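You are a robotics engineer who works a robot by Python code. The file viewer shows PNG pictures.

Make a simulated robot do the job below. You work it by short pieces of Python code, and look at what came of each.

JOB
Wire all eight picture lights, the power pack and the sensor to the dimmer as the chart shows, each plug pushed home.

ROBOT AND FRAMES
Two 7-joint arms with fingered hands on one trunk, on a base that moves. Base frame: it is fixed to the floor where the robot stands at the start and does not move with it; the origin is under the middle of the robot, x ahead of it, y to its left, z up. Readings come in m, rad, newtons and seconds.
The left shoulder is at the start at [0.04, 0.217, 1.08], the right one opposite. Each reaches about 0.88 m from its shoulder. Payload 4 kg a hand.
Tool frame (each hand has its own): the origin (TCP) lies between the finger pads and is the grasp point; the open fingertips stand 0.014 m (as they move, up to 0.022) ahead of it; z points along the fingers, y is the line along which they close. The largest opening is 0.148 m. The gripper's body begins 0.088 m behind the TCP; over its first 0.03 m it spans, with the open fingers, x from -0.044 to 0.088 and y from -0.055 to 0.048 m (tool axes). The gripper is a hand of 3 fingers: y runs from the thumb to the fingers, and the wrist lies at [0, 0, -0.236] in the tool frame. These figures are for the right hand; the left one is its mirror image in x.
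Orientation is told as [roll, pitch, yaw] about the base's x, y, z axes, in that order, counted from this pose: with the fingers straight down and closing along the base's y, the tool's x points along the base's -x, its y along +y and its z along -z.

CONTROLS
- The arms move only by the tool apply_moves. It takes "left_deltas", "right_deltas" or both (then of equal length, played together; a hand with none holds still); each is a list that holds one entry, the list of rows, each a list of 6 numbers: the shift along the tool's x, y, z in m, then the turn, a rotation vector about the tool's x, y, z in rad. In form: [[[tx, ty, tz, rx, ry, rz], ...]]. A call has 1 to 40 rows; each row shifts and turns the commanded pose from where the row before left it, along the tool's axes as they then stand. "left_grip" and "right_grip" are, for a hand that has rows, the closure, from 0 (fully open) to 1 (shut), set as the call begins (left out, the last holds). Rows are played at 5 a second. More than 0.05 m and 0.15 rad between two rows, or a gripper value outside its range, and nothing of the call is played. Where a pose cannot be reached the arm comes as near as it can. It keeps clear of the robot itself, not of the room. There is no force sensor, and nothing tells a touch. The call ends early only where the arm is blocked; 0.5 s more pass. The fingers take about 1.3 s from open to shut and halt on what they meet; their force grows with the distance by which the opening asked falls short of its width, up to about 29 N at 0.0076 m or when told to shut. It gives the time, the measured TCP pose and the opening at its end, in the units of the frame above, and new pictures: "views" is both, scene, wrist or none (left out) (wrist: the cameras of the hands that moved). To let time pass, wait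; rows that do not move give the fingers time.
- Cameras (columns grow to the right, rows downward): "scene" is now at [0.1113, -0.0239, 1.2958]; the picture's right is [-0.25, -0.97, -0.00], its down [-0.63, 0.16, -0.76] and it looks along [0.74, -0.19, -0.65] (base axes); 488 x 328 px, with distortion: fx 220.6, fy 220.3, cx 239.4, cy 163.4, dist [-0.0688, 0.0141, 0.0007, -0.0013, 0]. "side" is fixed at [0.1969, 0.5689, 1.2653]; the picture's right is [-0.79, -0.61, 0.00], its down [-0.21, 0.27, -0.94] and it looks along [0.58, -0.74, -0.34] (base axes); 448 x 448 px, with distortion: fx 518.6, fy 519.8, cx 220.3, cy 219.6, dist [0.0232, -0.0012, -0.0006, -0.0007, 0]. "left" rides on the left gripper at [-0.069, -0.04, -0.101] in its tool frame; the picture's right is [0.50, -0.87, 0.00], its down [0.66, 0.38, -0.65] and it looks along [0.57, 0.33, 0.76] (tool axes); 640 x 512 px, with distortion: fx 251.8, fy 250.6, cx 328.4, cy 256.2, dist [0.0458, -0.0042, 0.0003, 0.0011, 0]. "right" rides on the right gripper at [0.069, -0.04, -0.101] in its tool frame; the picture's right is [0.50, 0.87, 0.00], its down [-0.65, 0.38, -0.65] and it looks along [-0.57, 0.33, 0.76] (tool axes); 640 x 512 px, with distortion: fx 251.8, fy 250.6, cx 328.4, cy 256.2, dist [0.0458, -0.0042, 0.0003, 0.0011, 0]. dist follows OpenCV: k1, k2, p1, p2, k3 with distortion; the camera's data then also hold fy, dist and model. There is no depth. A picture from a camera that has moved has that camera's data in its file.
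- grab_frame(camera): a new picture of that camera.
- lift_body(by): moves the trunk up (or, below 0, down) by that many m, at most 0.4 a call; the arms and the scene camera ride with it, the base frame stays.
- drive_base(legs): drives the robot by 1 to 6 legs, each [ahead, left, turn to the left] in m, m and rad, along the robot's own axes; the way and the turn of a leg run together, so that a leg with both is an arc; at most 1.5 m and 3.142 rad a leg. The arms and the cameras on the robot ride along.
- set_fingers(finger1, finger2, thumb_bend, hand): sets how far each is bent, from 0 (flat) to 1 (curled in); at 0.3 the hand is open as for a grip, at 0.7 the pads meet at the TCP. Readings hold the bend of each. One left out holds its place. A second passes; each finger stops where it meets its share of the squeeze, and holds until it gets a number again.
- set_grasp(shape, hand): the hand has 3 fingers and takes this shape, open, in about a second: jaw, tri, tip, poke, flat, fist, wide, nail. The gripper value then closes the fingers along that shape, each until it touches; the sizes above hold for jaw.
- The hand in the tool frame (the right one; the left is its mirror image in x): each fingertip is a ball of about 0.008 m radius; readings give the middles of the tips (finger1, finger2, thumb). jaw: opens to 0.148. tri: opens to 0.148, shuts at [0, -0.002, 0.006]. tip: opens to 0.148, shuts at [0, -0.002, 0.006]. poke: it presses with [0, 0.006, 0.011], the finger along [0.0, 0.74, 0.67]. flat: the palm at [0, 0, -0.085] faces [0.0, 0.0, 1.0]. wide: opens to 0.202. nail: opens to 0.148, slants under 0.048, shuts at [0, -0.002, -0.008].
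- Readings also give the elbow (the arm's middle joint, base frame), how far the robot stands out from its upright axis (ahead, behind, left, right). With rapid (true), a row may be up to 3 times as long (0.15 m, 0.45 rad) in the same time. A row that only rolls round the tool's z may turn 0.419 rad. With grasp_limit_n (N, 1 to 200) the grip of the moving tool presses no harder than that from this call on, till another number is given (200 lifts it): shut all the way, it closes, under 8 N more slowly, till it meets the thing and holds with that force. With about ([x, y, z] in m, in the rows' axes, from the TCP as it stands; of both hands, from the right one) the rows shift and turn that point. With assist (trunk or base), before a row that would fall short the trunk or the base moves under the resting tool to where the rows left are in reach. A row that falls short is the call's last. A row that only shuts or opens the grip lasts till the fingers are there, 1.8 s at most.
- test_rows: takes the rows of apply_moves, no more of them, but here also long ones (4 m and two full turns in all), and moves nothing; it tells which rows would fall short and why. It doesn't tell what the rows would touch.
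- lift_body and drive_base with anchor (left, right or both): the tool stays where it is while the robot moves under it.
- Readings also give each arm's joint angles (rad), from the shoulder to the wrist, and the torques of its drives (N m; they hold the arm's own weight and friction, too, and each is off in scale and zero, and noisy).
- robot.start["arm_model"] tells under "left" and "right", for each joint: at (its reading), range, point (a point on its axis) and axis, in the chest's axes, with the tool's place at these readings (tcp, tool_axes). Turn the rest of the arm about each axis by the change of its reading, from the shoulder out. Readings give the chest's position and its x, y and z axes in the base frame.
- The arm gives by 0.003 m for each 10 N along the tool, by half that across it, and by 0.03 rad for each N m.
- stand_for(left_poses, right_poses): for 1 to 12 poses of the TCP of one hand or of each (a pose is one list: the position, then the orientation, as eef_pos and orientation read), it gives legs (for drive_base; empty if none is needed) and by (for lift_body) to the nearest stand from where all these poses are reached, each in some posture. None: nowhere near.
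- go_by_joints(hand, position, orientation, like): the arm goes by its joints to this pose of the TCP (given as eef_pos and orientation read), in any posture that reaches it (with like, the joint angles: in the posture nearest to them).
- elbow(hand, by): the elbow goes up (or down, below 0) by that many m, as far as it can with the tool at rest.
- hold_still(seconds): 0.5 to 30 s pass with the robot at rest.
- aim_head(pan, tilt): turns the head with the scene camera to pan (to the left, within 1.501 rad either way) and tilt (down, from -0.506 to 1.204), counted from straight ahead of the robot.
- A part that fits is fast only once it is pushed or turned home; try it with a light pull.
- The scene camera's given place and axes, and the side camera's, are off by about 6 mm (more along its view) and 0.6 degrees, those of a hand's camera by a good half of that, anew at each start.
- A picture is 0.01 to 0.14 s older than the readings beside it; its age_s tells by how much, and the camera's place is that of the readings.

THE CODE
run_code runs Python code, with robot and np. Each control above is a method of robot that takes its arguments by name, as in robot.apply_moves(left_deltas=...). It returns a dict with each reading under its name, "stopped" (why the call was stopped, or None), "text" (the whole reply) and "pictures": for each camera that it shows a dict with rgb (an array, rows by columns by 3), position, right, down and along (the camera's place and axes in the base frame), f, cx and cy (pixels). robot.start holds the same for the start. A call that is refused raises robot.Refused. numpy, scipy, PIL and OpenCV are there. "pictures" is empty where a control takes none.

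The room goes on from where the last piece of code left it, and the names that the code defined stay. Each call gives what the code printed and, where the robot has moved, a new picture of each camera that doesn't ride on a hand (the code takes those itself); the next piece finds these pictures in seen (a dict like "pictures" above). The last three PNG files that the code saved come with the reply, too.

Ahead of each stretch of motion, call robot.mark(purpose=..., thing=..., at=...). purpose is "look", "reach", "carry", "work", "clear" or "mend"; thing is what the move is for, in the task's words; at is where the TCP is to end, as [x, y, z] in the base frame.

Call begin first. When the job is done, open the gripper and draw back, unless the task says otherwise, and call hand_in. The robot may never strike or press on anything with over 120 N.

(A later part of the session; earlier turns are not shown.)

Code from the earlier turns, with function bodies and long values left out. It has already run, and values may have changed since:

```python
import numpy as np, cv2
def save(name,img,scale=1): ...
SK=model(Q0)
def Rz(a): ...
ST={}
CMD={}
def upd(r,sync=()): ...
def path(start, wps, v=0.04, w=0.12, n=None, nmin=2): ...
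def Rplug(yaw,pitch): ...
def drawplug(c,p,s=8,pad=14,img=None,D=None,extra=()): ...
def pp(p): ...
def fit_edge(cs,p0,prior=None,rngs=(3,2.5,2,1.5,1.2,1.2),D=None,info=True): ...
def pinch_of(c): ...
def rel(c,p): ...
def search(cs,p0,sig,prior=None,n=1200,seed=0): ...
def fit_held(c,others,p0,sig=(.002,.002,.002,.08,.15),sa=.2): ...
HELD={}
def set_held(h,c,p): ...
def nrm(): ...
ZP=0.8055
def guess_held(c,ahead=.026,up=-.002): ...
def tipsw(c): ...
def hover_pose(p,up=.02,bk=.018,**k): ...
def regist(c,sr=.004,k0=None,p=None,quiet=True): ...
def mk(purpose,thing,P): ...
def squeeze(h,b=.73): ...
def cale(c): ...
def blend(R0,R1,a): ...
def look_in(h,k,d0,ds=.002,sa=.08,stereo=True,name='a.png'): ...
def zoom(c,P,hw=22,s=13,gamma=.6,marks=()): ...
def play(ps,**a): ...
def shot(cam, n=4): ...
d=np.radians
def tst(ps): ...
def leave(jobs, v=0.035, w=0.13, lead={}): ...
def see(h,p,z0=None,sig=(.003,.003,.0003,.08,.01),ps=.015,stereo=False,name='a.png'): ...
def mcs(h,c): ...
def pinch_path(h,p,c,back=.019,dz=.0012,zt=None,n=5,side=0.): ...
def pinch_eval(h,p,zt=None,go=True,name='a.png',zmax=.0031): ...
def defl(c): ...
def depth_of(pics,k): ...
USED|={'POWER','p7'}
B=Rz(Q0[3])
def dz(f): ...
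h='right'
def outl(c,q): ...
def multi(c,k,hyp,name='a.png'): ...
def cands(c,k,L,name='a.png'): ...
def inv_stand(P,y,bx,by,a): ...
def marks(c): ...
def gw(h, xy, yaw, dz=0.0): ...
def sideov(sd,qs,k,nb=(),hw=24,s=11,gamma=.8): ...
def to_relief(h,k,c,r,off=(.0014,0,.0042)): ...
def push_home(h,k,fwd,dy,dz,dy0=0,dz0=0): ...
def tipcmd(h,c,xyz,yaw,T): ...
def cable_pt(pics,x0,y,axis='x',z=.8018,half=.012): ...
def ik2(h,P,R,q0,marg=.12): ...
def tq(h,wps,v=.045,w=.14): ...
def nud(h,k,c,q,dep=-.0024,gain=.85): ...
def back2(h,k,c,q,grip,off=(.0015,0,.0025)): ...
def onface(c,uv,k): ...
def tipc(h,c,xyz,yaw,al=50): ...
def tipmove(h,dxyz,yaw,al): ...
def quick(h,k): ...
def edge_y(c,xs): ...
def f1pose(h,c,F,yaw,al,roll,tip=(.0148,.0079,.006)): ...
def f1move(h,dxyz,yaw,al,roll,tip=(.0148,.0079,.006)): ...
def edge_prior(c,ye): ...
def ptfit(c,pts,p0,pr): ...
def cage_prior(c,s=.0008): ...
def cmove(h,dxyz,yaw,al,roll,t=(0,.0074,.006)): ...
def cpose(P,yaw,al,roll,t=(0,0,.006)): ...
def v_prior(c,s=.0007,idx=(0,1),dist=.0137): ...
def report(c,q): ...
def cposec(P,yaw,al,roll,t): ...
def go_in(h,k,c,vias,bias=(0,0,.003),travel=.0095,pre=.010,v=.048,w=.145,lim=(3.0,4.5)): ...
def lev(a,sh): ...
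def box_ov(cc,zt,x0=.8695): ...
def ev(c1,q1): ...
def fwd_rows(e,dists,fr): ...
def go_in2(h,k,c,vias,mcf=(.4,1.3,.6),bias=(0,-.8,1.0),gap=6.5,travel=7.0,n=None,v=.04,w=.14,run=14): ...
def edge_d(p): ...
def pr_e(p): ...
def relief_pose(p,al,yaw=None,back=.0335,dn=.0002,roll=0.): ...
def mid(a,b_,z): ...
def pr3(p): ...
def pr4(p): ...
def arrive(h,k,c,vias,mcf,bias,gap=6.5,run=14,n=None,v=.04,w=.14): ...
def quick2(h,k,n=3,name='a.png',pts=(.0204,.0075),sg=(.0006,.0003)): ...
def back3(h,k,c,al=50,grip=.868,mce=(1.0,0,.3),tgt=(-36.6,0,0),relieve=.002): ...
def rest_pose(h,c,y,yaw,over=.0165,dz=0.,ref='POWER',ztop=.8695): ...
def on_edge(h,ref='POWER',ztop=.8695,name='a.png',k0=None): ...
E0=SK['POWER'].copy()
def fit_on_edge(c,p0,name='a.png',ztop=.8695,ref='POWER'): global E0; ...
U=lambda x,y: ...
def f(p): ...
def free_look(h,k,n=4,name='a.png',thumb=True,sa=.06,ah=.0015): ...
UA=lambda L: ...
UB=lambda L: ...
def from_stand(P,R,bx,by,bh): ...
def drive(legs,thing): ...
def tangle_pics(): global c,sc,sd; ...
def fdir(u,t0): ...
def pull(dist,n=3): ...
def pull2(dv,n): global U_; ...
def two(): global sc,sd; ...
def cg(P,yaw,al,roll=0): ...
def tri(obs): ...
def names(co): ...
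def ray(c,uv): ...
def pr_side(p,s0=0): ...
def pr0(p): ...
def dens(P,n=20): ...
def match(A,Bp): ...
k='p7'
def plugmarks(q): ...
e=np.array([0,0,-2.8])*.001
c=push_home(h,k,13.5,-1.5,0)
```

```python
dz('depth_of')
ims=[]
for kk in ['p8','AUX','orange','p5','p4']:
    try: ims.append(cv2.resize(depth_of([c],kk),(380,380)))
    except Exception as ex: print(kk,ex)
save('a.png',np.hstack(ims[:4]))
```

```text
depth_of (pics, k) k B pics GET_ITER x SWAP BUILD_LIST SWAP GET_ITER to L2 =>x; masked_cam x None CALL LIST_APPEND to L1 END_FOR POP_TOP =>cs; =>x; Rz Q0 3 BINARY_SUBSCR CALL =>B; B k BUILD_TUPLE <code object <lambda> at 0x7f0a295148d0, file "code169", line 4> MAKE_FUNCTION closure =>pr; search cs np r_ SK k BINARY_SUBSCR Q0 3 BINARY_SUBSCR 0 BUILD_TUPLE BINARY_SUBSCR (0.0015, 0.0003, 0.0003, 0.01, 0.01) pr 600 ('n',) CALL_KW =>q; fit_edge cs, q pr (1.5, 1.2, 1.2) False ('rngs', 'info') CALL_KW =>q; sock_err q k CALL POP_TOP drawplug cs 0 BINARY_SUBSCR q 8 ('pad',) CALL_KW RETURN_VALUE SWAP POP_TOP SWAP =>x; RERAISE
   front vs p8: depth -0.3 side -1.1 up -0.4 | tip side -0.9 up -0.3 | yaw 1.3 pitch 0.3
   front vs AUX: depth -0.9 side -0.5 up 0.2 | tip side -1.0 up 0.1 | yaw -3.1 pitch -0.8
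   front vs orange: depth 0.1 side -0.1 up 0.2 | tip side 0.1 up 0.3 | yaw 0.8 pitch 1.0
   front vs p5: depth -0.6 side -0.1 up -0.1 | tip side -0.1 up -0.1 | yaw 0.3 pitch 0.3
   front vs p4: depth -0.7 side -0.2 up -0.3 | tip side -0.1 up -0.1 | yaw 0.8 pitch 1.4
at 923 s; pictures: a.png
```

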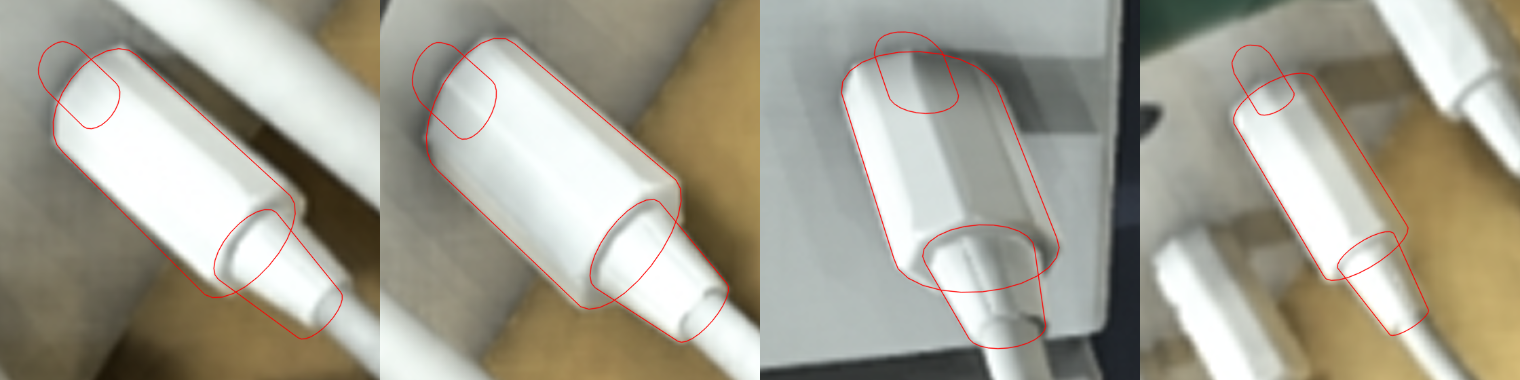

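```python
dz('ease')
pE=np.array([.6834,-.0927,ZP,d(-5),0])
Pc,Rc=CMD[h]
wps=[(np.array([.785,-.232,.93]),Rc),(np.array([.70,-.15,.925]),blend(Rc,hover_pose(pE,al=d(44))[1],.6)),hover_pose(pE,al=d(44),up=.024)]
ps=leave({h:(k,wps)})[h]
print([np.round((p-Pc)@B*1000,1).tolist() for p,_ in ps[:6]],len(ps),tst({h:ps}))
```

```text
ease (h, k) CMD h BINARY_SUBSCR UNPACK_SEQUENCE =>Pc, Rc; meas h CALL 0 BINARY_SUBSCR Pc - nrm CALL @ =>mc, Pc; mc 0.003 - nrm CALL * + =>A; Pc, A 2 * + 3 / Rc BUILD_TUPLE A, Rc BUILD_TUPLE BUILD_LIST A 0.017 nrm CALL * - BUILD_LIST (0, 0, 0.015) LIST_EXTEND + Rc BUILD_TUPLE BUILD_TUPLE RETURN_VALUE
14 rows: every row is in reach
right fingertips at the last pose, as now bent (base frame): [[0.647, -0.099, 0.835], [0.648, -0.084, 0.835], [0.665, -0.092, 0.849]]
[[-6.4, 0.0, 0.0], [-9.6, 0.0, 0.0], [-21.8, -0.0, 9.1], [-33.4, 0.2, 36.4], [-39.8, 0.6, 76.3], [-48.3, 1.4, 95.5]] 14 True
at 923 s; pictures: scene, side
```

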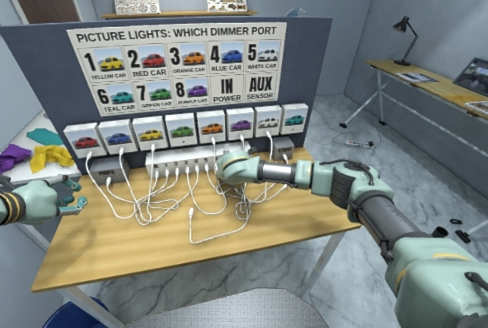

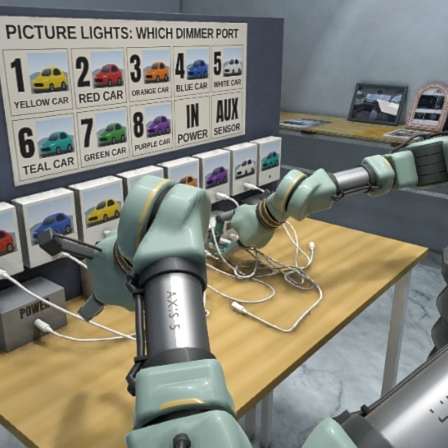

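```python
mk('clear','port 7 plug',ps[5][0])
play({h:ps[:2]})
play({h:[ps[1]]+ps[2:5]},right_grip=.865)
c=regist(shot(h,5))
ims=[]
for kk in ['p7','p8','AUX','purple']:
    ims.append(cv2.resize(depth_of([c],kk),(380,380)))
save('a.png',np.hstack(ims)); save('b.png',c['rgb'],1.3)
```

```text
right t=923.6 m-c [0.7 0.4 1.7] q [ 1.19  0.46 -1.5   1.49  0.75 -1.31 -1.44]
  right t=924.9 m-c [ 1.9 -2.7  2.6] q [ 1.29  0.52 -1.44  1.73  0.94 -1.57 -1.35]
   right  dropped [] e [0. 0. 0. 0. 0. 0.]
   front vs p7: depth -0.3 side 0.1 up 0.0 | tip side 0.1 up 0.0 | yaw 0.1 pitch 0.0
   front vs p8: depth -0.8 side -0.5 up -0.1 | tip side 0.0 up -0.0 | yaw 3.3 pitch 0.6
   front vs AUX: depth -0.8 side 0.3 up 0.0 | tip side -0.2 up -0.0 | yaw -3.0 pitch -0.3
   front vs purple: depth -0.3 side -0.2 up -0.0 | tip side -0.2 up 0.0 | yaw -0.3 pitch 0.2
at 925 s; pictures: scene, side, a.png, b.png
```

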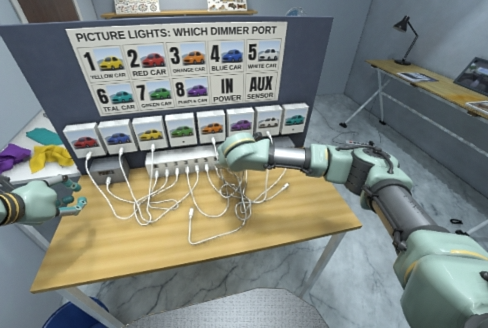

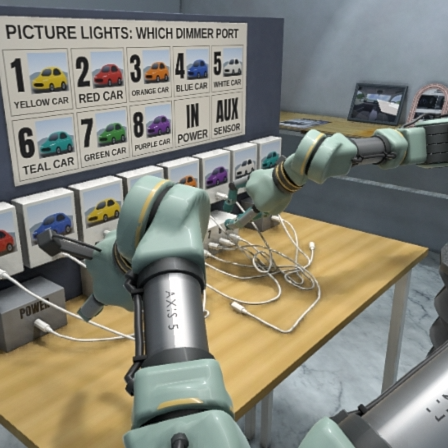

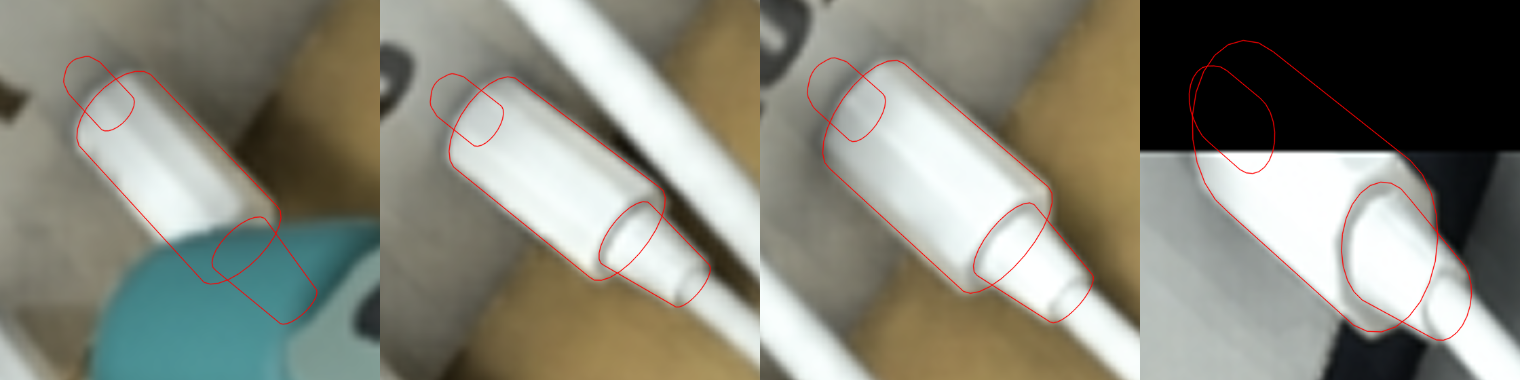

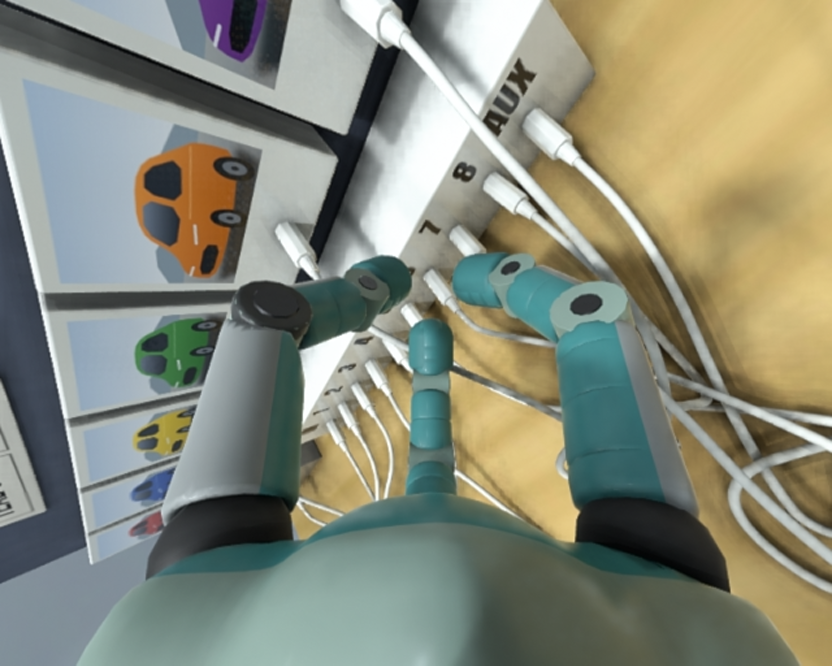

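```python
mk('reach','green light plug',ps[-1][0])
ps2=path(CMD[h],wps)
print(len(ps2),tst({h:ps2}))
play({h:ps2},right_grip=.865)
c,q=see(h,pE,sig=(.004,.004,.0003,.1,.05),ps=.1)
```

```text
8 rows: every row is in reach
right fingertips at the last pose, as now bent (base frame): [[0.644, -0.106, 0.829], [0.647, -0.075, 0.83], [0.665, -0.092, 0.849]]
8 True
  right t=927.0 m-c [1.6 0.  2.9] q [ 1.18  0.18 -1.6   1.91  1.17 -2.19 -0.65]
   right  dropped [] e [0. 0. 0. 0. 0. 0.]
   edges [113] sd mm [0.29 0.19 0.39] deg [0.8 1.3]
front [ 0.6846 -0.0879  0.8056] yaw -12.6 pitch 0.2
at 927 s; pictures: scene, side, a.png
```

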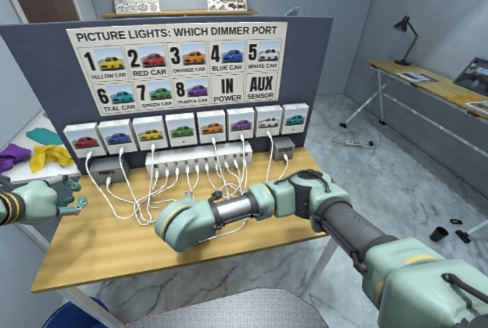

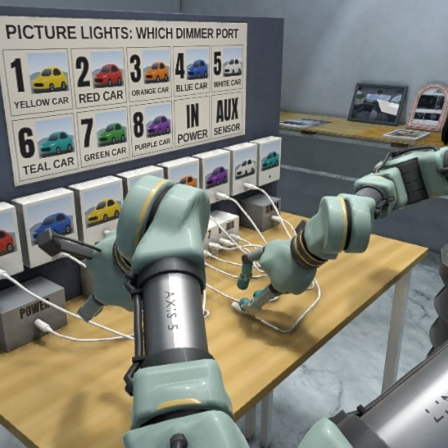

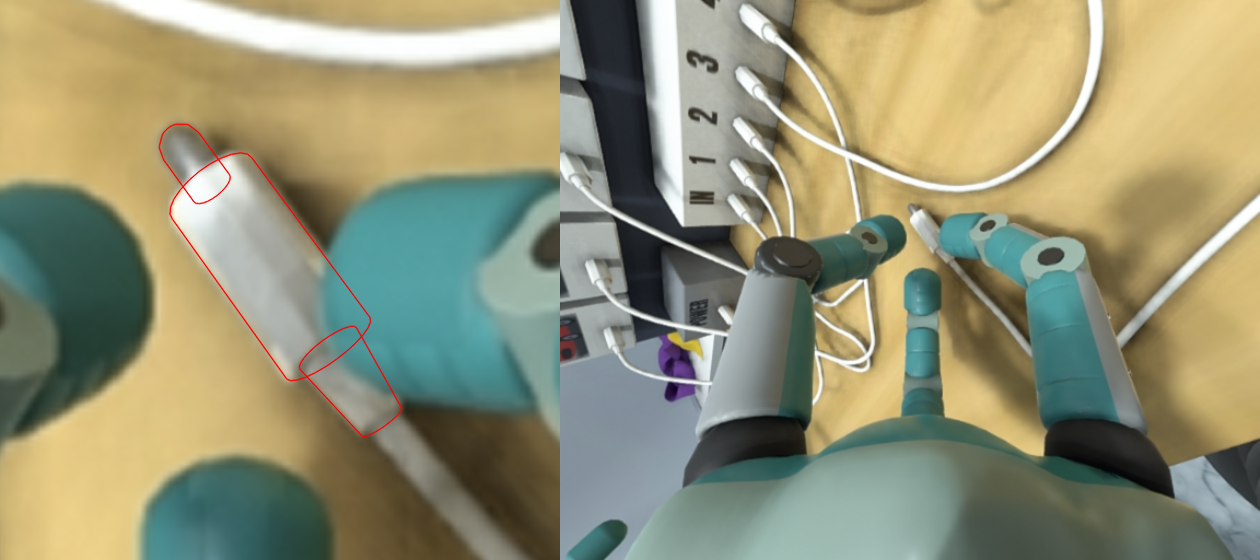

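```python
for n in ['rest_pose','on_edge','fit_on_edge','edge_d','box_ov','tool_for','held_now']:
    dz(n); print()
print(E0 if 'E0' in globals() else None, SK['p3'],SK['green'],SK['teal'],SK['SENSOR'],SK['POWER'])
```

```text
rest_pose (h, c, y, yaw, over=0.0165, dz=0.0, ref='POWER', ztop=0.8695) SK ref BINARY_SUBSCR B None None BUILD_SLICE 1 BUILD_TUPLE BINARY_SUBSCR y SK ref BINARY_SUBSCR 1 BINARY_SUBSCR - * + over nrm CALL * + =>F, ztop; 0.006 + dz + F 2 =>; to_cmd h, c BUILD_LIST tool_for h, F d yaw CALL CALL LIST_EXTEND INTRINSIC_LIST_TO_TUPLE CALL_FUNCTION_EX UNPACK_SEQUENCE =>P, R; P mcs h, c CALL + R BUILD_TUPLE RETURN_VALUE

on_edge (h, ref='POWER', ztop=0.8695, name='a.png', k0=None) Rp pe shot h 3 CALL =>c; HELD0 HELD h =>; held_now c CALL =>pe; regist c CALL POP_TOP held_now c CALL =>pe; Rplug pe 3 BINARY_SUBSCR pe 4 BINARY_SUBSCR CALL =>Rp; SK ref BINARY_SUBSCR copy|self CALL =>E0, ztop; E0 2 =>; Rp pe BUILD_TUPLE <code object pr at 0x7f0a29839250, file "code497", line 6> MAKE_FUNCTION closure =>pr; cale c CALL BUILD_LIST =>cs; search cs pe (0.001, 0.0007, 0.0007, 0.03, 0.03) pr 200 ('n',) CALL_KW =>q; fit_edge cs, q pr (1.5, 1.2) ('rngs',) CALL_KW =>q; print pp q CALL rel c, q CALL CALL POP_TOP print ' front over edge %.1f, axis above top %.1f' q None 3 BINARY_SLICE E0 - nrm CALL @ 1000.0 * q 2 BINARY_SUBSCR ztop - 1000.0 * BUILD_TUPLE % 'tips' np round|self tipsw c CALL E0 - B @ 1000.0 * 1 CALL tolist|self CALL 'm-c' np round|self mcs h, c CALL 1000.0 * 1 CALL 'defl' defl c CALL CALL POP_TOP save name np hstack|self drawplug cs 0 BINARY_SUBSCR q 18 ('pad',) CALL_KW cv2 resize|self box_ov cale c CALL ztop CALL 300 800 BUILD_SLICE 450 950 BUILD_SLICE BUILD_TUPLE BINARY_SUBSCR (560, 560) CALL BUILD_LIST CALL CALL POP_TOP c, q BUILD_TUPLE RETURN_VALUE

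fit_on_edge (c, p0, name='a.png', ztop=0.8695, ref='POWER') p0 SK ref BINARY_SUBSCR copy|self CALL =>E0; ztop E0 2 =>; p0 BUILD_TUPLE <code object <lambda> at 0x7f0a29b2b730, file "code498", line 8> MAKE_FUNCTION closure =>pr; cale c CALL BUILD_LIST =>cs; search cs p0 (0.0015, 0.001, 0.001, 0.04, 0.04) pr 400 ('n',) CALL_KW =>q; fit_edge cs, q pr (1.5, 1.2) ('rngs',) CALL_KW =>q; print pp q CALL 'over edge %.1f' q None 3 BINARY_SLICE E0 - nrm CALL @ 1000.0 * % np round|self tipsw c CALL q None 3 BINARY_SLICE - Rplug q 3 BINARY_SUBSCR q 4 BINARY_SUBSCR CALL @ 1000.0 * 1 CALL tolist|self CALL CALL POP_TOP save name np hstack|self drawplug cs 0 BINARY_SUBSCR q 18 ('pad',) CALL_KW cv2 resize|self c 'rgb' BINARY_SUBSCR 150 400 BUILD_SLICE 225 475 BUILD_SLICE BUILD_TUPLE BINARY_SUBSCR (560, 560) CALL BUILD_LIST CALL CALL POP_TOP q RETURN_VALUE

edge_d (p) Rplug p 3 BINARY_SUBSCR p 4 BINARY_SUBSCR CALL None None BUILD_SLICE 0 BUILD_TUPLE BINARY_SUBSCR =>X; np cross|self X B None None BUILD_SLICE 1 BUILD_TUPLE BINARY_SUBSCR CALL =>n, n; np linalg norm|self n CALL /= =>n; p None 3 BINARY_SLICE E0 - n @ RETURN_VALUE

box_ov (cc, zt, x0=0.8695) cc 'rgb' BINARY_SUBSCR copy|self CALL =>im; 2 =>s; cv2 resize|self im None s, s cv2 INTER_CUBIC ('fx', 'fy', 'interpolation') CALL_KW =>im; SK 'POWER' BINARY_SUBSCR =>f; ((0.05, -0.054), (0, -0.054), (0, 0.055), (0.05, 0.055)) GET_ITER a b_ SWAP BUILD_LIST SWAP GET_ITER to L2 UNPACK_SEQUENCE =>a, b_; f B np array|self a, b_ 0 BUILD_LIST CALL @ + 0 0 zt, f 2 BINARY_SUBSCR - BUILD_LIST + LIST_APPEND to L1 END_FOR POP_TOP =>pts; =>a; =>b_; range 3 CALL GET_ITER i t SWAP BUILD_LIST SWAP GET_ITER to L6 =>i; np linspace|self 0 1 12 CALL GET_ITER GET_ITER to L5 =>t, pts; i BINARY_SUBSCR pts, i 1 + BINARY_SUBSCR pts, i BINARY_SUBSCR - t * + LIST_APPEND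 to L4 END_FOR POP_TOP to L3 END_FOR POP_TOP =>L; =>i; =>t; L GET_ITER to L8 =>P; np array|self proj cc, P CALL CALL ravel|self CALL =>u; cv2 circle|self im int u 0 BINARY_SUBSCR 0.5 + s * CALL int u 1 BINARY_SUBSCR 0.5 + s * CALL BUILD_TUPLE 2 (255, 0, 0) -1 CALL POP_TOP to L7 END_FOR POP_TOP im RETURN_VALUE SWAP POP_TOP SWAP =>b_; =>a; RERAISE SWAP POP_TOP SWAP =>t; =>i; RERAISE

tool_for (h, front, yaw, pitch=0.0, roll=0.0) HELD h BINARY_SUBSCR UNPACK_SEQUENCE =>t, x; np array|self BUILD_LIST (-1.0, 0, 0) LIST_EXTEND CALL =>e2, e2; x, x e2 @ * - =>e2, e2; np linalg norm|self e2 CALL /= =>e2; np stack|self x, e2 np cross|self x, e2 CALL BUILD_LIST 1 CALL =>Ft; Rplug yaw, pitch CALL Rot from_euler|self 'x' roll CALL as_matrix|self CALL @ Ft T @ =>R; np array|self front CALL R, t @ - R BUILD_TUPLE RETURN_VALUE

held_now (c) toolof c CALL UNPACK_SEQUENCE =>P, R; HELD c 'cam' BINARY_SUBSCR BINARY_SUBSCR UNPACK_SEQUENCE =>t, x; R, x @ =>X; np r_ P, R t @ + np arctan2|self X 1 BINARY_SUBSCR X 0 BINARY_SUBSCR CALL np arcsin|self X 2 BINARY_SUBSCR CALL BUILD_TUPLE BINARY_SUBSCR RETURN_VALUE

[0.8695 0.1852 0.8695] [ 0.8626 -0.0906  0.8292] [ 0.8985 -0.093   0.9213] [ 0.8878 -0.5129  0.9213] [ 0.8528 -0.4746  0.8292] [0.8695 0.1852 0.8292]
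at 927 s; pictures: none, as the robot has not moved
```

```python
AL=d(44)
ps=pinch_path(h,q,c,back=.0205,dz=.0002)
AL=d(50)
mk('reach','green light plug',ps[-1][0])
play({h:ps},right_grip=.876,grasp_limit_n=200)
c1,q1=pinch_eval(h,q,go=False)
ev(c1,q1)
```

```text
settled m-c [1.2 1.8 1.9]
  right t=928.6 m-c [ 1.4 -1.8  3. ] q [ 1.14  0.11 -1.6   1.73  1.15 -2.18 -0.6 ]
   right  dropped [] e [0. 0. 0. 0. 0. 0.]
   edges [107] sd mm [0.24 0.15 0.29] deg [0.5 0.7]
front [ 0.682  -0.0903  0.8057] yaw -12.8 pitch 0.1
  settled m-c [-1.1 -1.1  2. ]
  right before squeeze: behind 19.6 side -1.2 tips above axis 1.7 defl 1.1 yaw err 0.4
  NOT squeezed
behind 19.6 side -1.2 tips above axis 1.8 defl 1.1 G [ 0.6632 -0.0849  0.8074] m-c [-1.1 -1.1  2. ]
at 929 s; pictures: scene, side, a.png
```

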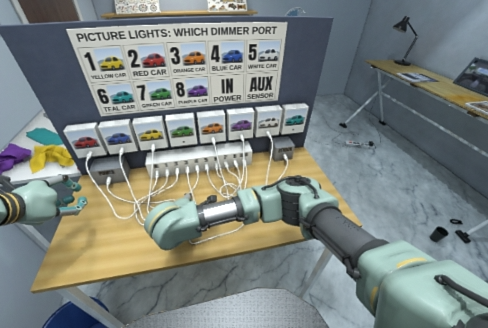

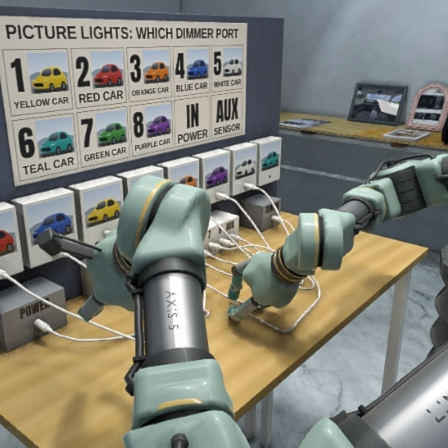

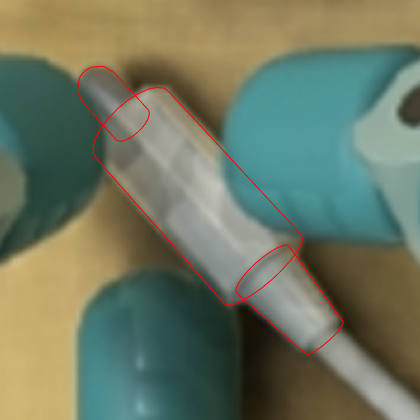

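```python
Pc,Rc=CMD[h]
E=Pc+Rz(q1[3])@[-.0006,-.0006,-.0019]
play({h:[((Pc+E)/2,Rc),(E,Rc)]})
c1,q1=pinch_eval(h,q1,go=False); ev(c1,q1)
```

```text
right t=929.6 m-c [ 1.6 -0.1  5.1] q [ 1.14  0.11 -1.6   1.73  1.15 -2.18 -0.6 ]
   right  dropped [] e [0. 0. 0. 0. 0. 0.]
   edges [101] sd mm [0.24 0.15 0.3 ] deg [0.5 0.7]
front [ 0.6836 -0.089   0.8057] yaw -13.0 pitch 0.1
  settled m-c [0.9 0.4 3.4]
  right before squeeze: behind 19.9 side -0.8 tips above axis 1.2 defl 1.7 yaw err 0.7
  NOT squeezed
behind 19.9 side -0.8 tips above axis 1.2 defl 1.7 G [ 0.6644 -0.0838  0.8069] m-c [0.9 0.4 3.4]
at 930 s; pictures: scene, side, a.png
```

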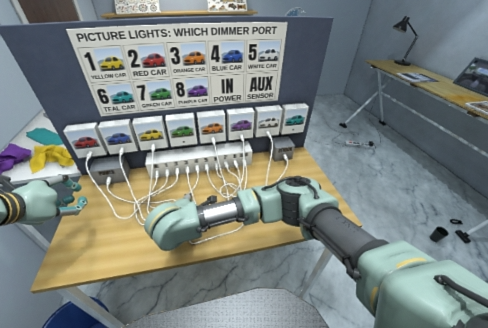

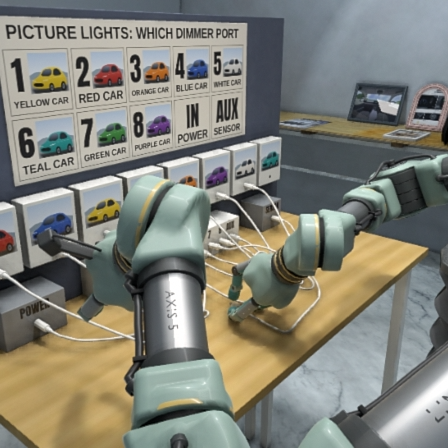

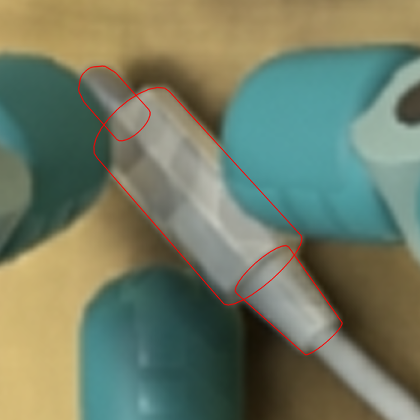

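```python
r=upd(robot.set_fingers(finger1=.73,finger2=.73,thumb_bend=.668,hand=h))
print(np.round(1000*np.array(ST['right_fingertips']),1))
c=regist(shot(h,4))
q,cs=fit_held(c,[],guess_held(c,.0199,-.002),sig=(.0015,.0015,.0015,.04,.04),sa=.04)
set_held(h,c,q); HELD0=HELD[h]
save('a.png',drawplug(cs[0],q,pad=14)); print(defl(c),np.round(mcs(h,c)*1000,1))
```

```text
[[ 10.3   3.3   6.7]
 [-12.    3.1   7.4]
 [  0.5 -14.8   6.2]]
   right  dropped [] e [0. 0. 0. 0. 0. 0.]
   edges [84] sd mm [0.4  0.26 0.59] deg [0.7 1.2]
front [ 0.6867 -0.0897  0.8046] yaw -11.9 pitch -2.1 | ahead 20.2 side 1.0 up -2.6 | alpha 45.8 yaw-in-hand -0.4
3.9 [-0.1 -0.7  2.4]
at 931 s; pictures: scene, side, a.png
```

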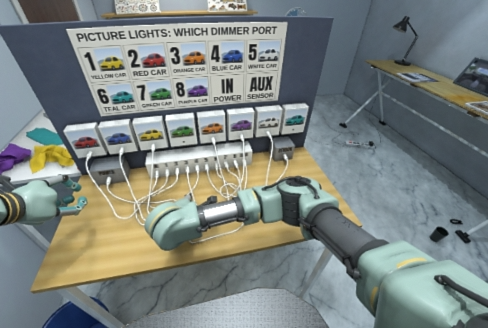

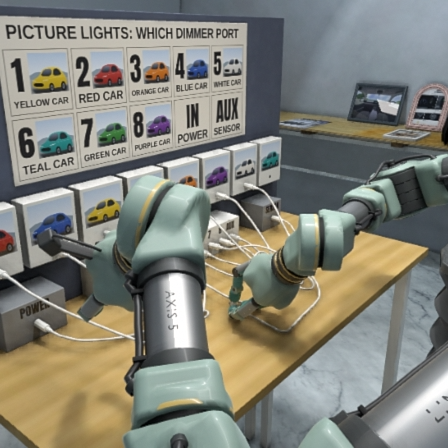

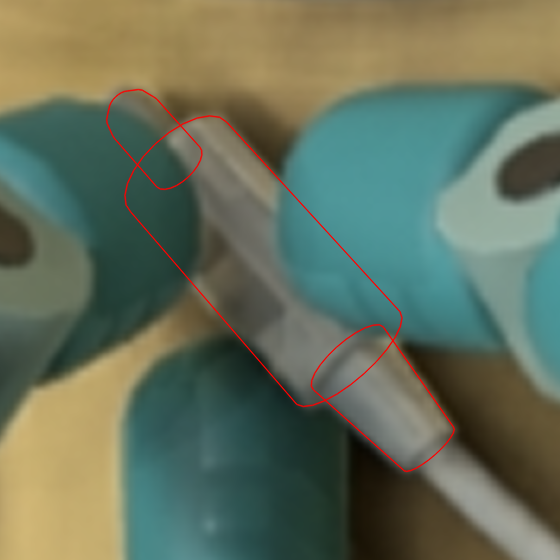

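```python
k='green'
E0=SK['p3'].copy(); E0[2]=.8695
G,Rt=pinch_of(c)
Pf,Rf=rest_pose(h,c,-.093,-5,over=.0145,dz=.0003,ref='p3')
wps=[(CMD[h][0]+[0,0,.022],CMD[h][1]),(Pf+[-.10,.002,.006],blend(CMD[h][1],Rf,.7)),(Pf+[-.025,0,.012],Rf),(Pf+[-.002,0,.006],Rf),(Pf,Rf)]
ps=path(CMD[h],wps,v=.036)
ps=ps[:-1]+[(Pf+[0,0,.002],Rf),(Pf,Rf)] if np.linalg.norm(ps[-2][0]-Pf)>.008 else ps
print(len(ps),tst({h:ps}),[np.round((p-Pf)*1000).tolist() for p,_ in ps])
```

```text
9 rows: every row is in reach
right fingertips at the last pose, as now bent (base frame): [[0.856, -0.104, 0.881], [0.859, -0.081, 0.881], [0.869, -0.094, 0.895]]
9 True [[-189.0, 7.0, -56.0], [-181.0, 6.0, -32.0], [-149.0, 4.0, -10.0], [-111.0, 2.0, 4.0], [-78.0, 1.0, 9.0], [-42.0, 0.0, 12.0], [-9.0, 0.0, 10.0], [0.0, 0.0, 2.0], [0.0, 0.0, 0.0]]
at 931 s; pictures: scene, side
```

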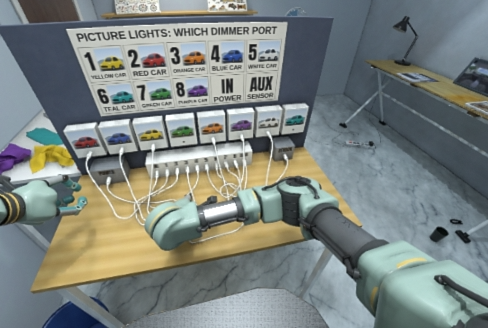

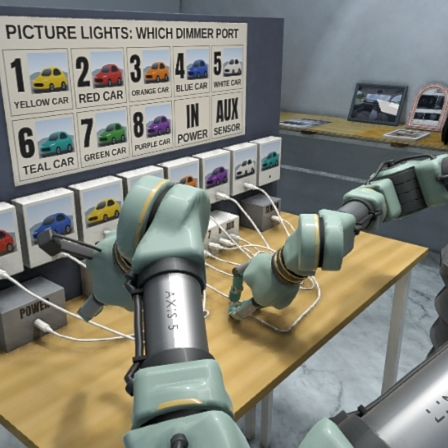

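```python
ps=ps[:6]+[(Pf+[-.014,0,.011],Rf),(Pf+[-.002,0,.006],Rf),(Pf+[0,0,.0015],Rf),(Pf,Rf)]
print(tst({h:ps}))
mk('carry','green light plug: rest it on the dimmer edge to regrip',Pf)
play({h:ps})
c,q=on_edge(h,ref='p3')
```

```text
10 rows: every row is in reach
right fingertips at the last pose, as now bent (base frame): [[0.856, -0.104, 0.881], [0.859, -0.081, 0.881], [0.869, -0.094, 0.895]]
True
  right t=933.1 m-c [ 1.4 -1.6  3.3] q [ 1.34  0.03 -1.47  1.07  0.99 -1.47 -1.44]
   right green dropped [] e [ 0.5  0.1  0.2 -0.1  0.4  0.1]
   edges [80] sd mm [0.35 0.25 0.5 ] deg [0.6 1. ]
front [ 0.8773 -0.0957  0.8758] yaw -7.5 pitch 0.9 ahead 20.9 side 1.0 up -2.9 | alpha 45.1 yaw-in-hand 1.8
 front over edge 14.8, axis above top 6.3 tips [[-6.7, -12.6, 8.5], [-5.1, 9.5, 9.2], [7.9, -3.4, 23.8]] m-c [ 2.  -0.9  1.8] defl 1.7
at 933 s; pictures: scene, side, a.png
```

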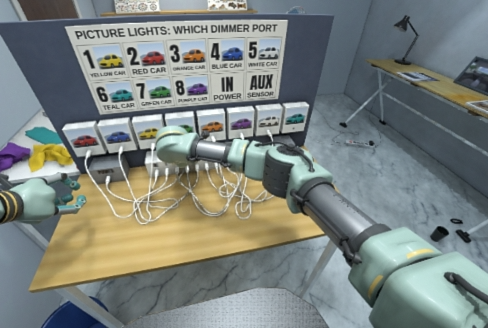

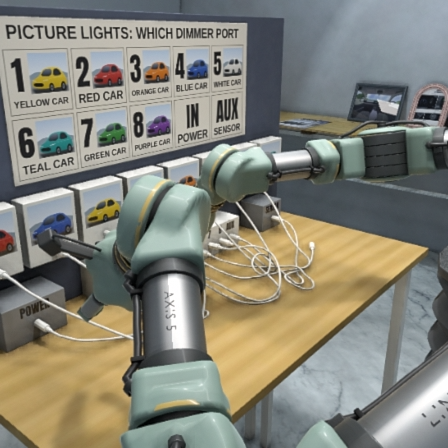

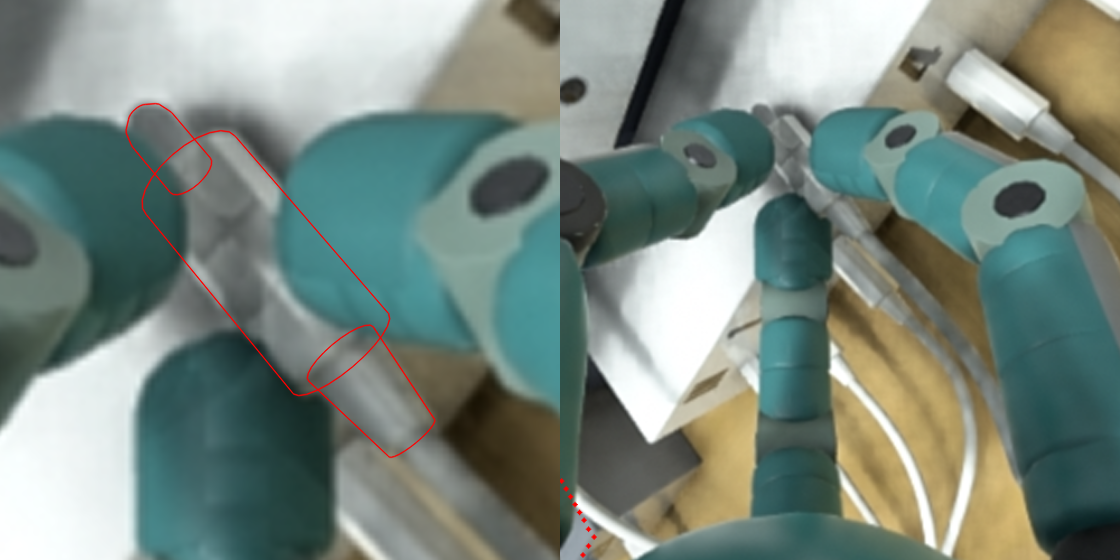

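```python
Pc,Rc=CMD[h]
mk('work','green light plug: regrip on its axis',Pc+[0,0,-.004])
play({h:[(Pc+[0,0,-.002],Rc),(Pc+[0,0,-.0042],Rc)]})
c=regist(shot(h,3)); q=fit_on_edge(c,q,ref='p3'); print(rel(c,q),defl(c),np.round((tipsw(c)-E0)@B*1000,1).tolist(),np.round(mcs(h,c)*1000,1))
```

```text
right t=933.8 m-c [ 1.  -0.9  5. ] q [ 1.34  0.03 -1.47  1.07  0.98 -1.47 -1.44]
   right green dropped [] e [-0.2  0.5  0.  -0.4 -0.2 -0.2]
   edges [82] sd mm [0.44 0.25 0.52] deg [1.3 2. ]
front [ 0.8717 -0.0976  0.8758] yaw -11.8 pitch 2.3 over edge 9.3 [[-15.4, -8.5, 1.7], [-19.0, 13.4, 2.2], [-3.3, 3.1, 16.2]]
ahead 17.2 side 2.4 up -1.9 | alpha 43.8 yaw-in-hand 6.1 2.5 [[-7.4, -12.4, 7.4], [-7.1, 9.8, 7.7], [5.9, -3.1, 22.4]] [-0.  -1.2  3.8]
at 934 s; pictures: scene, side, a.png
```

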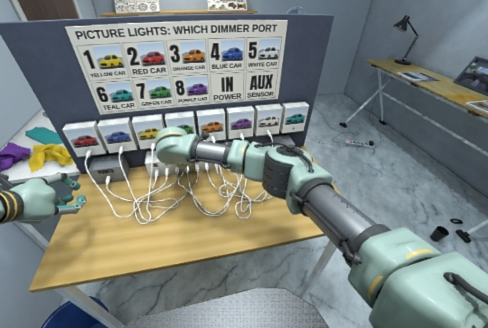

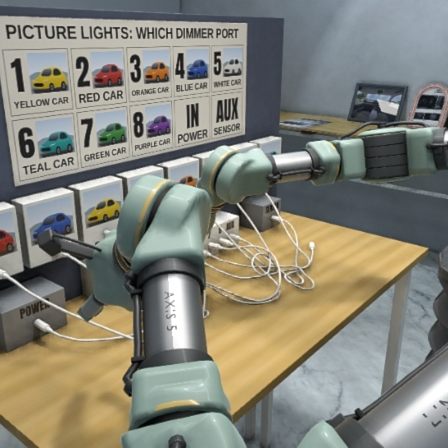

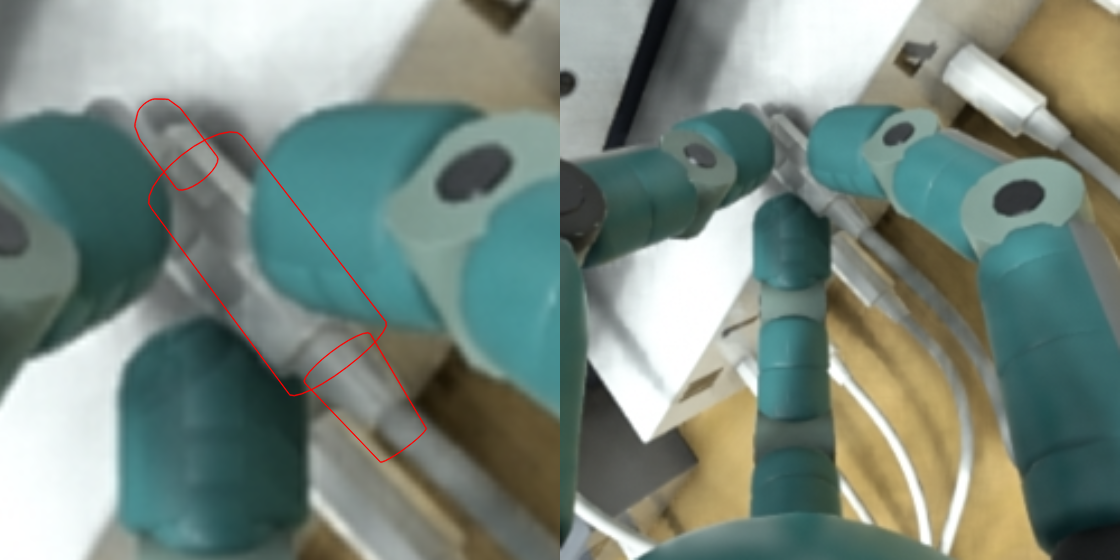

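```python
c,q=on_edge(h,ref='p3')
print(np.round(1000*np.array(ST['right_fingertips']),1), [ (kk,ST[kk]) for kk in ST if 'bend' in kk])
print(np.round((tipsw(c)-q[:3])@Rplug(q[3],q[4])*1000,1))
save('b.png',zoom(c,q[:3]-.012*nrm(),hw=40,s=10))
```

```text
right green dropped [] e [-0.2  0.5  0.  -0.4 -0.2 -0.2]
   edges [78] sd mm [0.44 0.35 0.72] deg [0.9 1.6]
front [ 0.877  -0.0942  0.875 ] yaw -4.2 pitch 1.9 ahead 21.7 side 0.9 up -2.8 | alpha 44.1 yaw-in-hand -1.5
 front over edge 14.4, axis above top 5.5 tips [[-7.4, -12.4, 7.4], [-7.1, 9.8, 7.7], [5.9, -3.1, 22.4]] m-c [-0.  -1.2  3.8] defl 2.5
[[ 10.8   4.8   7.5]
 [-11.4   5.4   6.3]
 [  0.5 -14.8   6.2]] [('left_bend', [0.65, 0.65, 0.65]), ('right_bend', [0.67, 0.67, 0.66])]
[[-21.3 -10.2   2.6]
 [-22.   12.    3. ]
 [ -7.9  -0.2  17.1]]
at 934 s; pictures: a.png, b.png
```

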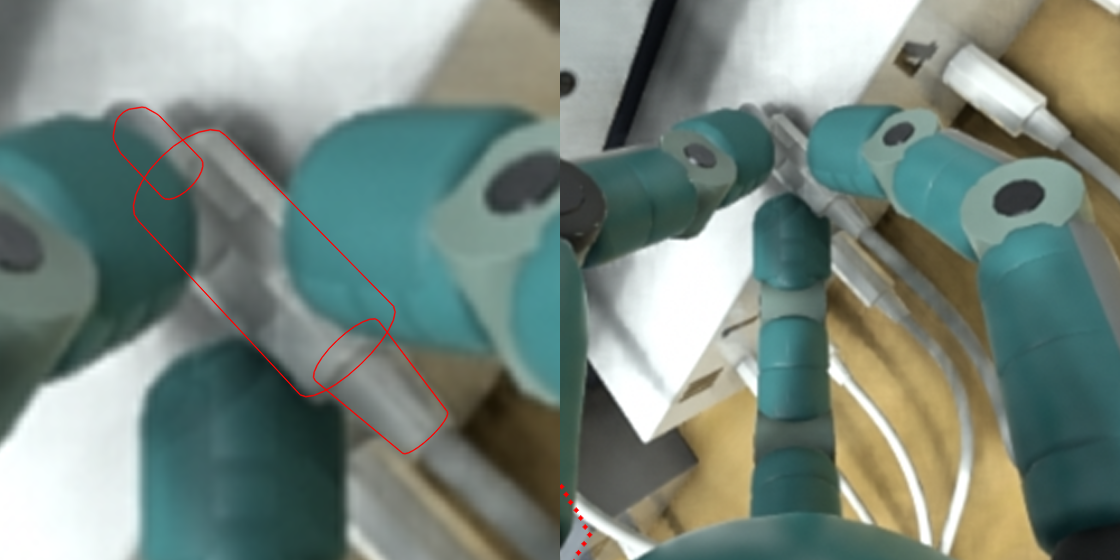

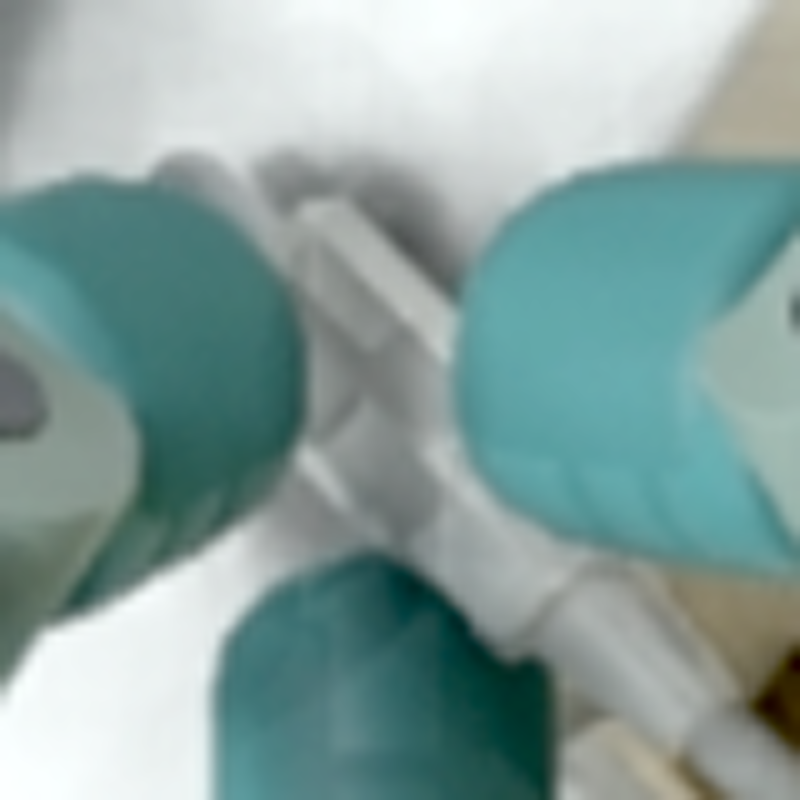

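```python
Pc,Rc=CMD[h]
play({h:[(Pc+[.0005,0,-.0012],Rc),(Pc+[.001,0,-.002],Rc)]})
r=upd(robot.set_fingers(thumb_bend=.688,hand=h))
c,q=on_edge(h,ref='p3')
print(np.round(1000*np.array(ST['right_fingertips']),1), ST['right_bend'])
print(np.round((tipsw(c)-q[:3])@Rplug(q[3],q[4])*1000,1))
```

```text
right t=934.3 m-c [-0.7 -1.2  5.8] q [ 1.34  0.02 -1.47  1.06  0.98 -1.46 -1.44]
   right green dropped [] e [ 0.8 -1.   0.1  0.6  0.5  0.4]
   edges [70] sd mm [0.48 0.29 0.55] deg [0.8 1.3]
front [ 0.8775 -0.0944  0.8762] yaw -5.6 pitch 3.8 ahead 21.4 side 0.9 up -2.1 | alpha 42.3 yaw-in-hand -0.1
 front over edge 14.9, axis above top 6.7 tips [[-7.2, -12.8, 7.3], [-5.7, 11.0, 7.5], [3.7, -2.5, 20.1]] m-c [-1.1  0.9  6.4] defl 2.6
[[ 11.5   4.6   7.2]
 [-12.3   4.6   6.8]
 [  0.5 -11.7   5.6]] [0.68, 0.67, 0.69]
[[-21.3 -11.    2. ]
 [-21.5  12.8   2.2]
 [-10.3   0.1  14.1]]
at 935 s; pictures: scene, side, a.png
```

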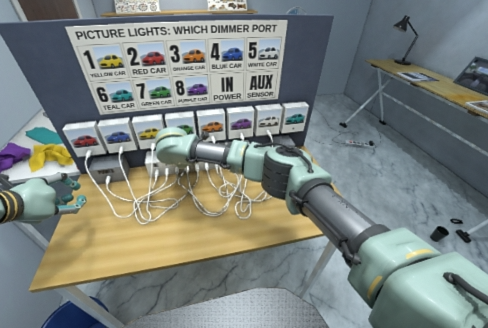

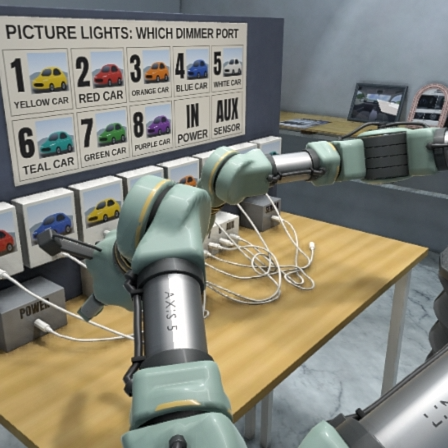

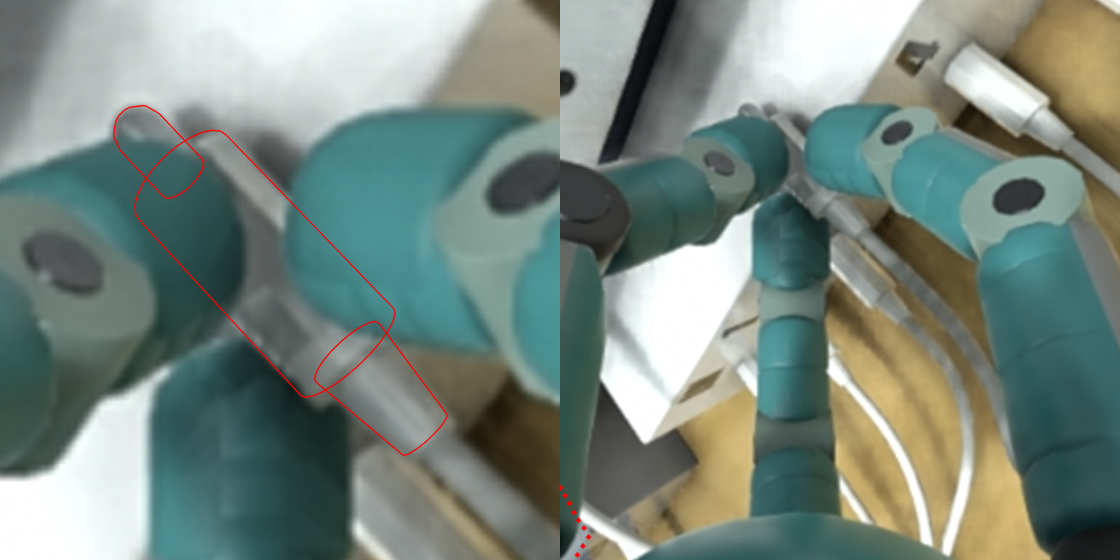

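```python
squeeze(h,.662)
c,q=on_edge(h,ref='p3')
print(np.round(1000*np.array(ST['right_fingertips']),1), ST['right_bend'])
print(np.round((tipsw(c)-q[:3])@Rplug(q[3],q[4])*1000,1))
```

```text
tips [[14.0, 4.7, 7.4], [-11.1, 4.7, 7.9], [0.5, -9.7, 4.8]]
   right green dropped [] e [ 0.3  0.1  0.2 -0.1  0.3  0. ]
   edges [45] sd mm [0.52 0.47 0.81] deg [1.3 1.9]
front [ 0.8774 -0.0954  0.8712] yaw -6.5 pitch -1.0 ahead 20.1 side -1.0 up -2.3 | alpha 47.0 yaw-in-hand 1.0
 front over edge 14.8, axis above top 1.7 tips [[-6.3, -16.2, 4.6], [-4.2, 8.8, 4.2], [2.7, -3.3, 16.7]] m-c [ 0.3 -1.3  3.5] defl 5.0
[[ 14.    4.7   7.4]
 [-11.1   4.7   7.9]
 [  0.5  -9.7   4.8]] [0.66, 0.67, 0.68]
[[-20.1 -13.6   2.6]
 [-20.2  11.5   2.1]
 [-12.4   0.1  14.8]]
at 937 s; pictures: scene, side, a.png
```

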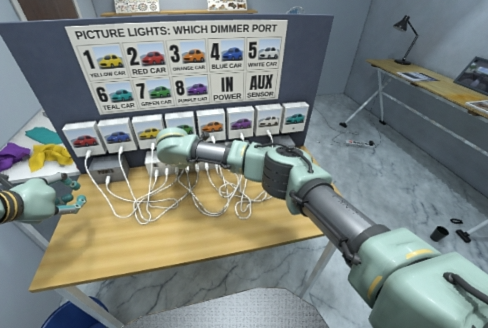

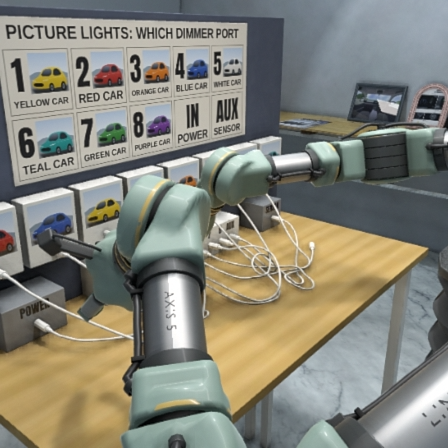

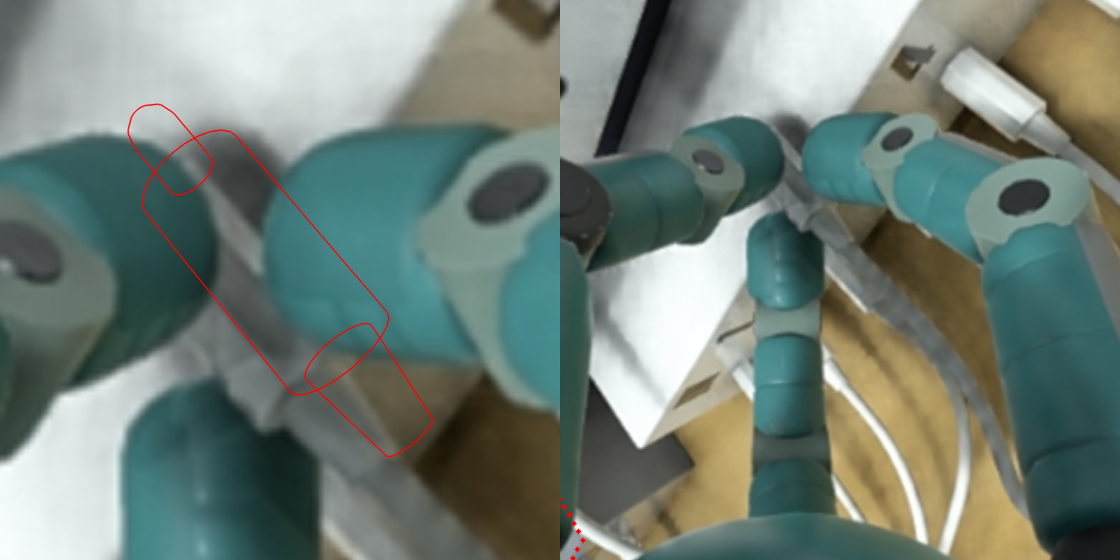

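```python
c=regist(shot(h,8)); cc=[cale(c)]
res=[]
for p0 in [np.array([.8775,-.0935,.8752,d(-5),d(1)]),np.array([.876,-.091,.8752,d(-8),d(1)])]:
    pr=lambda p: np.array([(edge_d(p)*np.sign(edge_d(p0))-.0056)/.0004,(p[4]-.02)/.06,(p[3]-d(-6))/.1])
    qq=search(cc,p0,(.001,.001,.0005,.04,.03),pr,n=600); qq=fit_edge(cc,qq,pr,rngs=(1.5,1.2,1.2)); res.append(qq)
    print(pp(qq),rel(c,qq),np.round((tipsw(c)-qq[:3])@Rplug(qq[3],qq[4])*1000,1).tolist())
save('a.png',np.hstack([drawplug(cc[0],x,pad=14) for x in res]))
save('b.png',zoom(c,res[0][:3]-.014*nrm(),hw=40,s=10))
```

```text
right green dropped [] e [ 0.3  0.1  0.2 -0.1  0.3  0. ]
   edges [67] sd mm [0.26 0.53 0.86] deg [2.  3.1]
front [ 0.8765 -0.092   0.8753] yaw -6.6 pitch 0.7 ahead 18.9 side -4.3 up 1.2 | alpha 45.2 yaw-in-hand 1.1 [[-18.8, -16.9, -0.9], [-19.0, 8.2, -1.4], [-10.8, -3.2, 11.1]]
   edges [70] sd mm [0.26 0.53 0.86] deg [2.  3.1]
front [ 0.8765 -0.092   0.8753] yaw -6.6 pitch 0.8 ahead 18.9 side -4.3 up 1.2 | alpha 45.2 yaw-in-hand 1.1 [[-18.8, -16.9, -0.9], [-19.0, 8.2, -1.4], [-10.8, -3.2, 11.1]]
at 937 s; pictures: a.png, b.png
```

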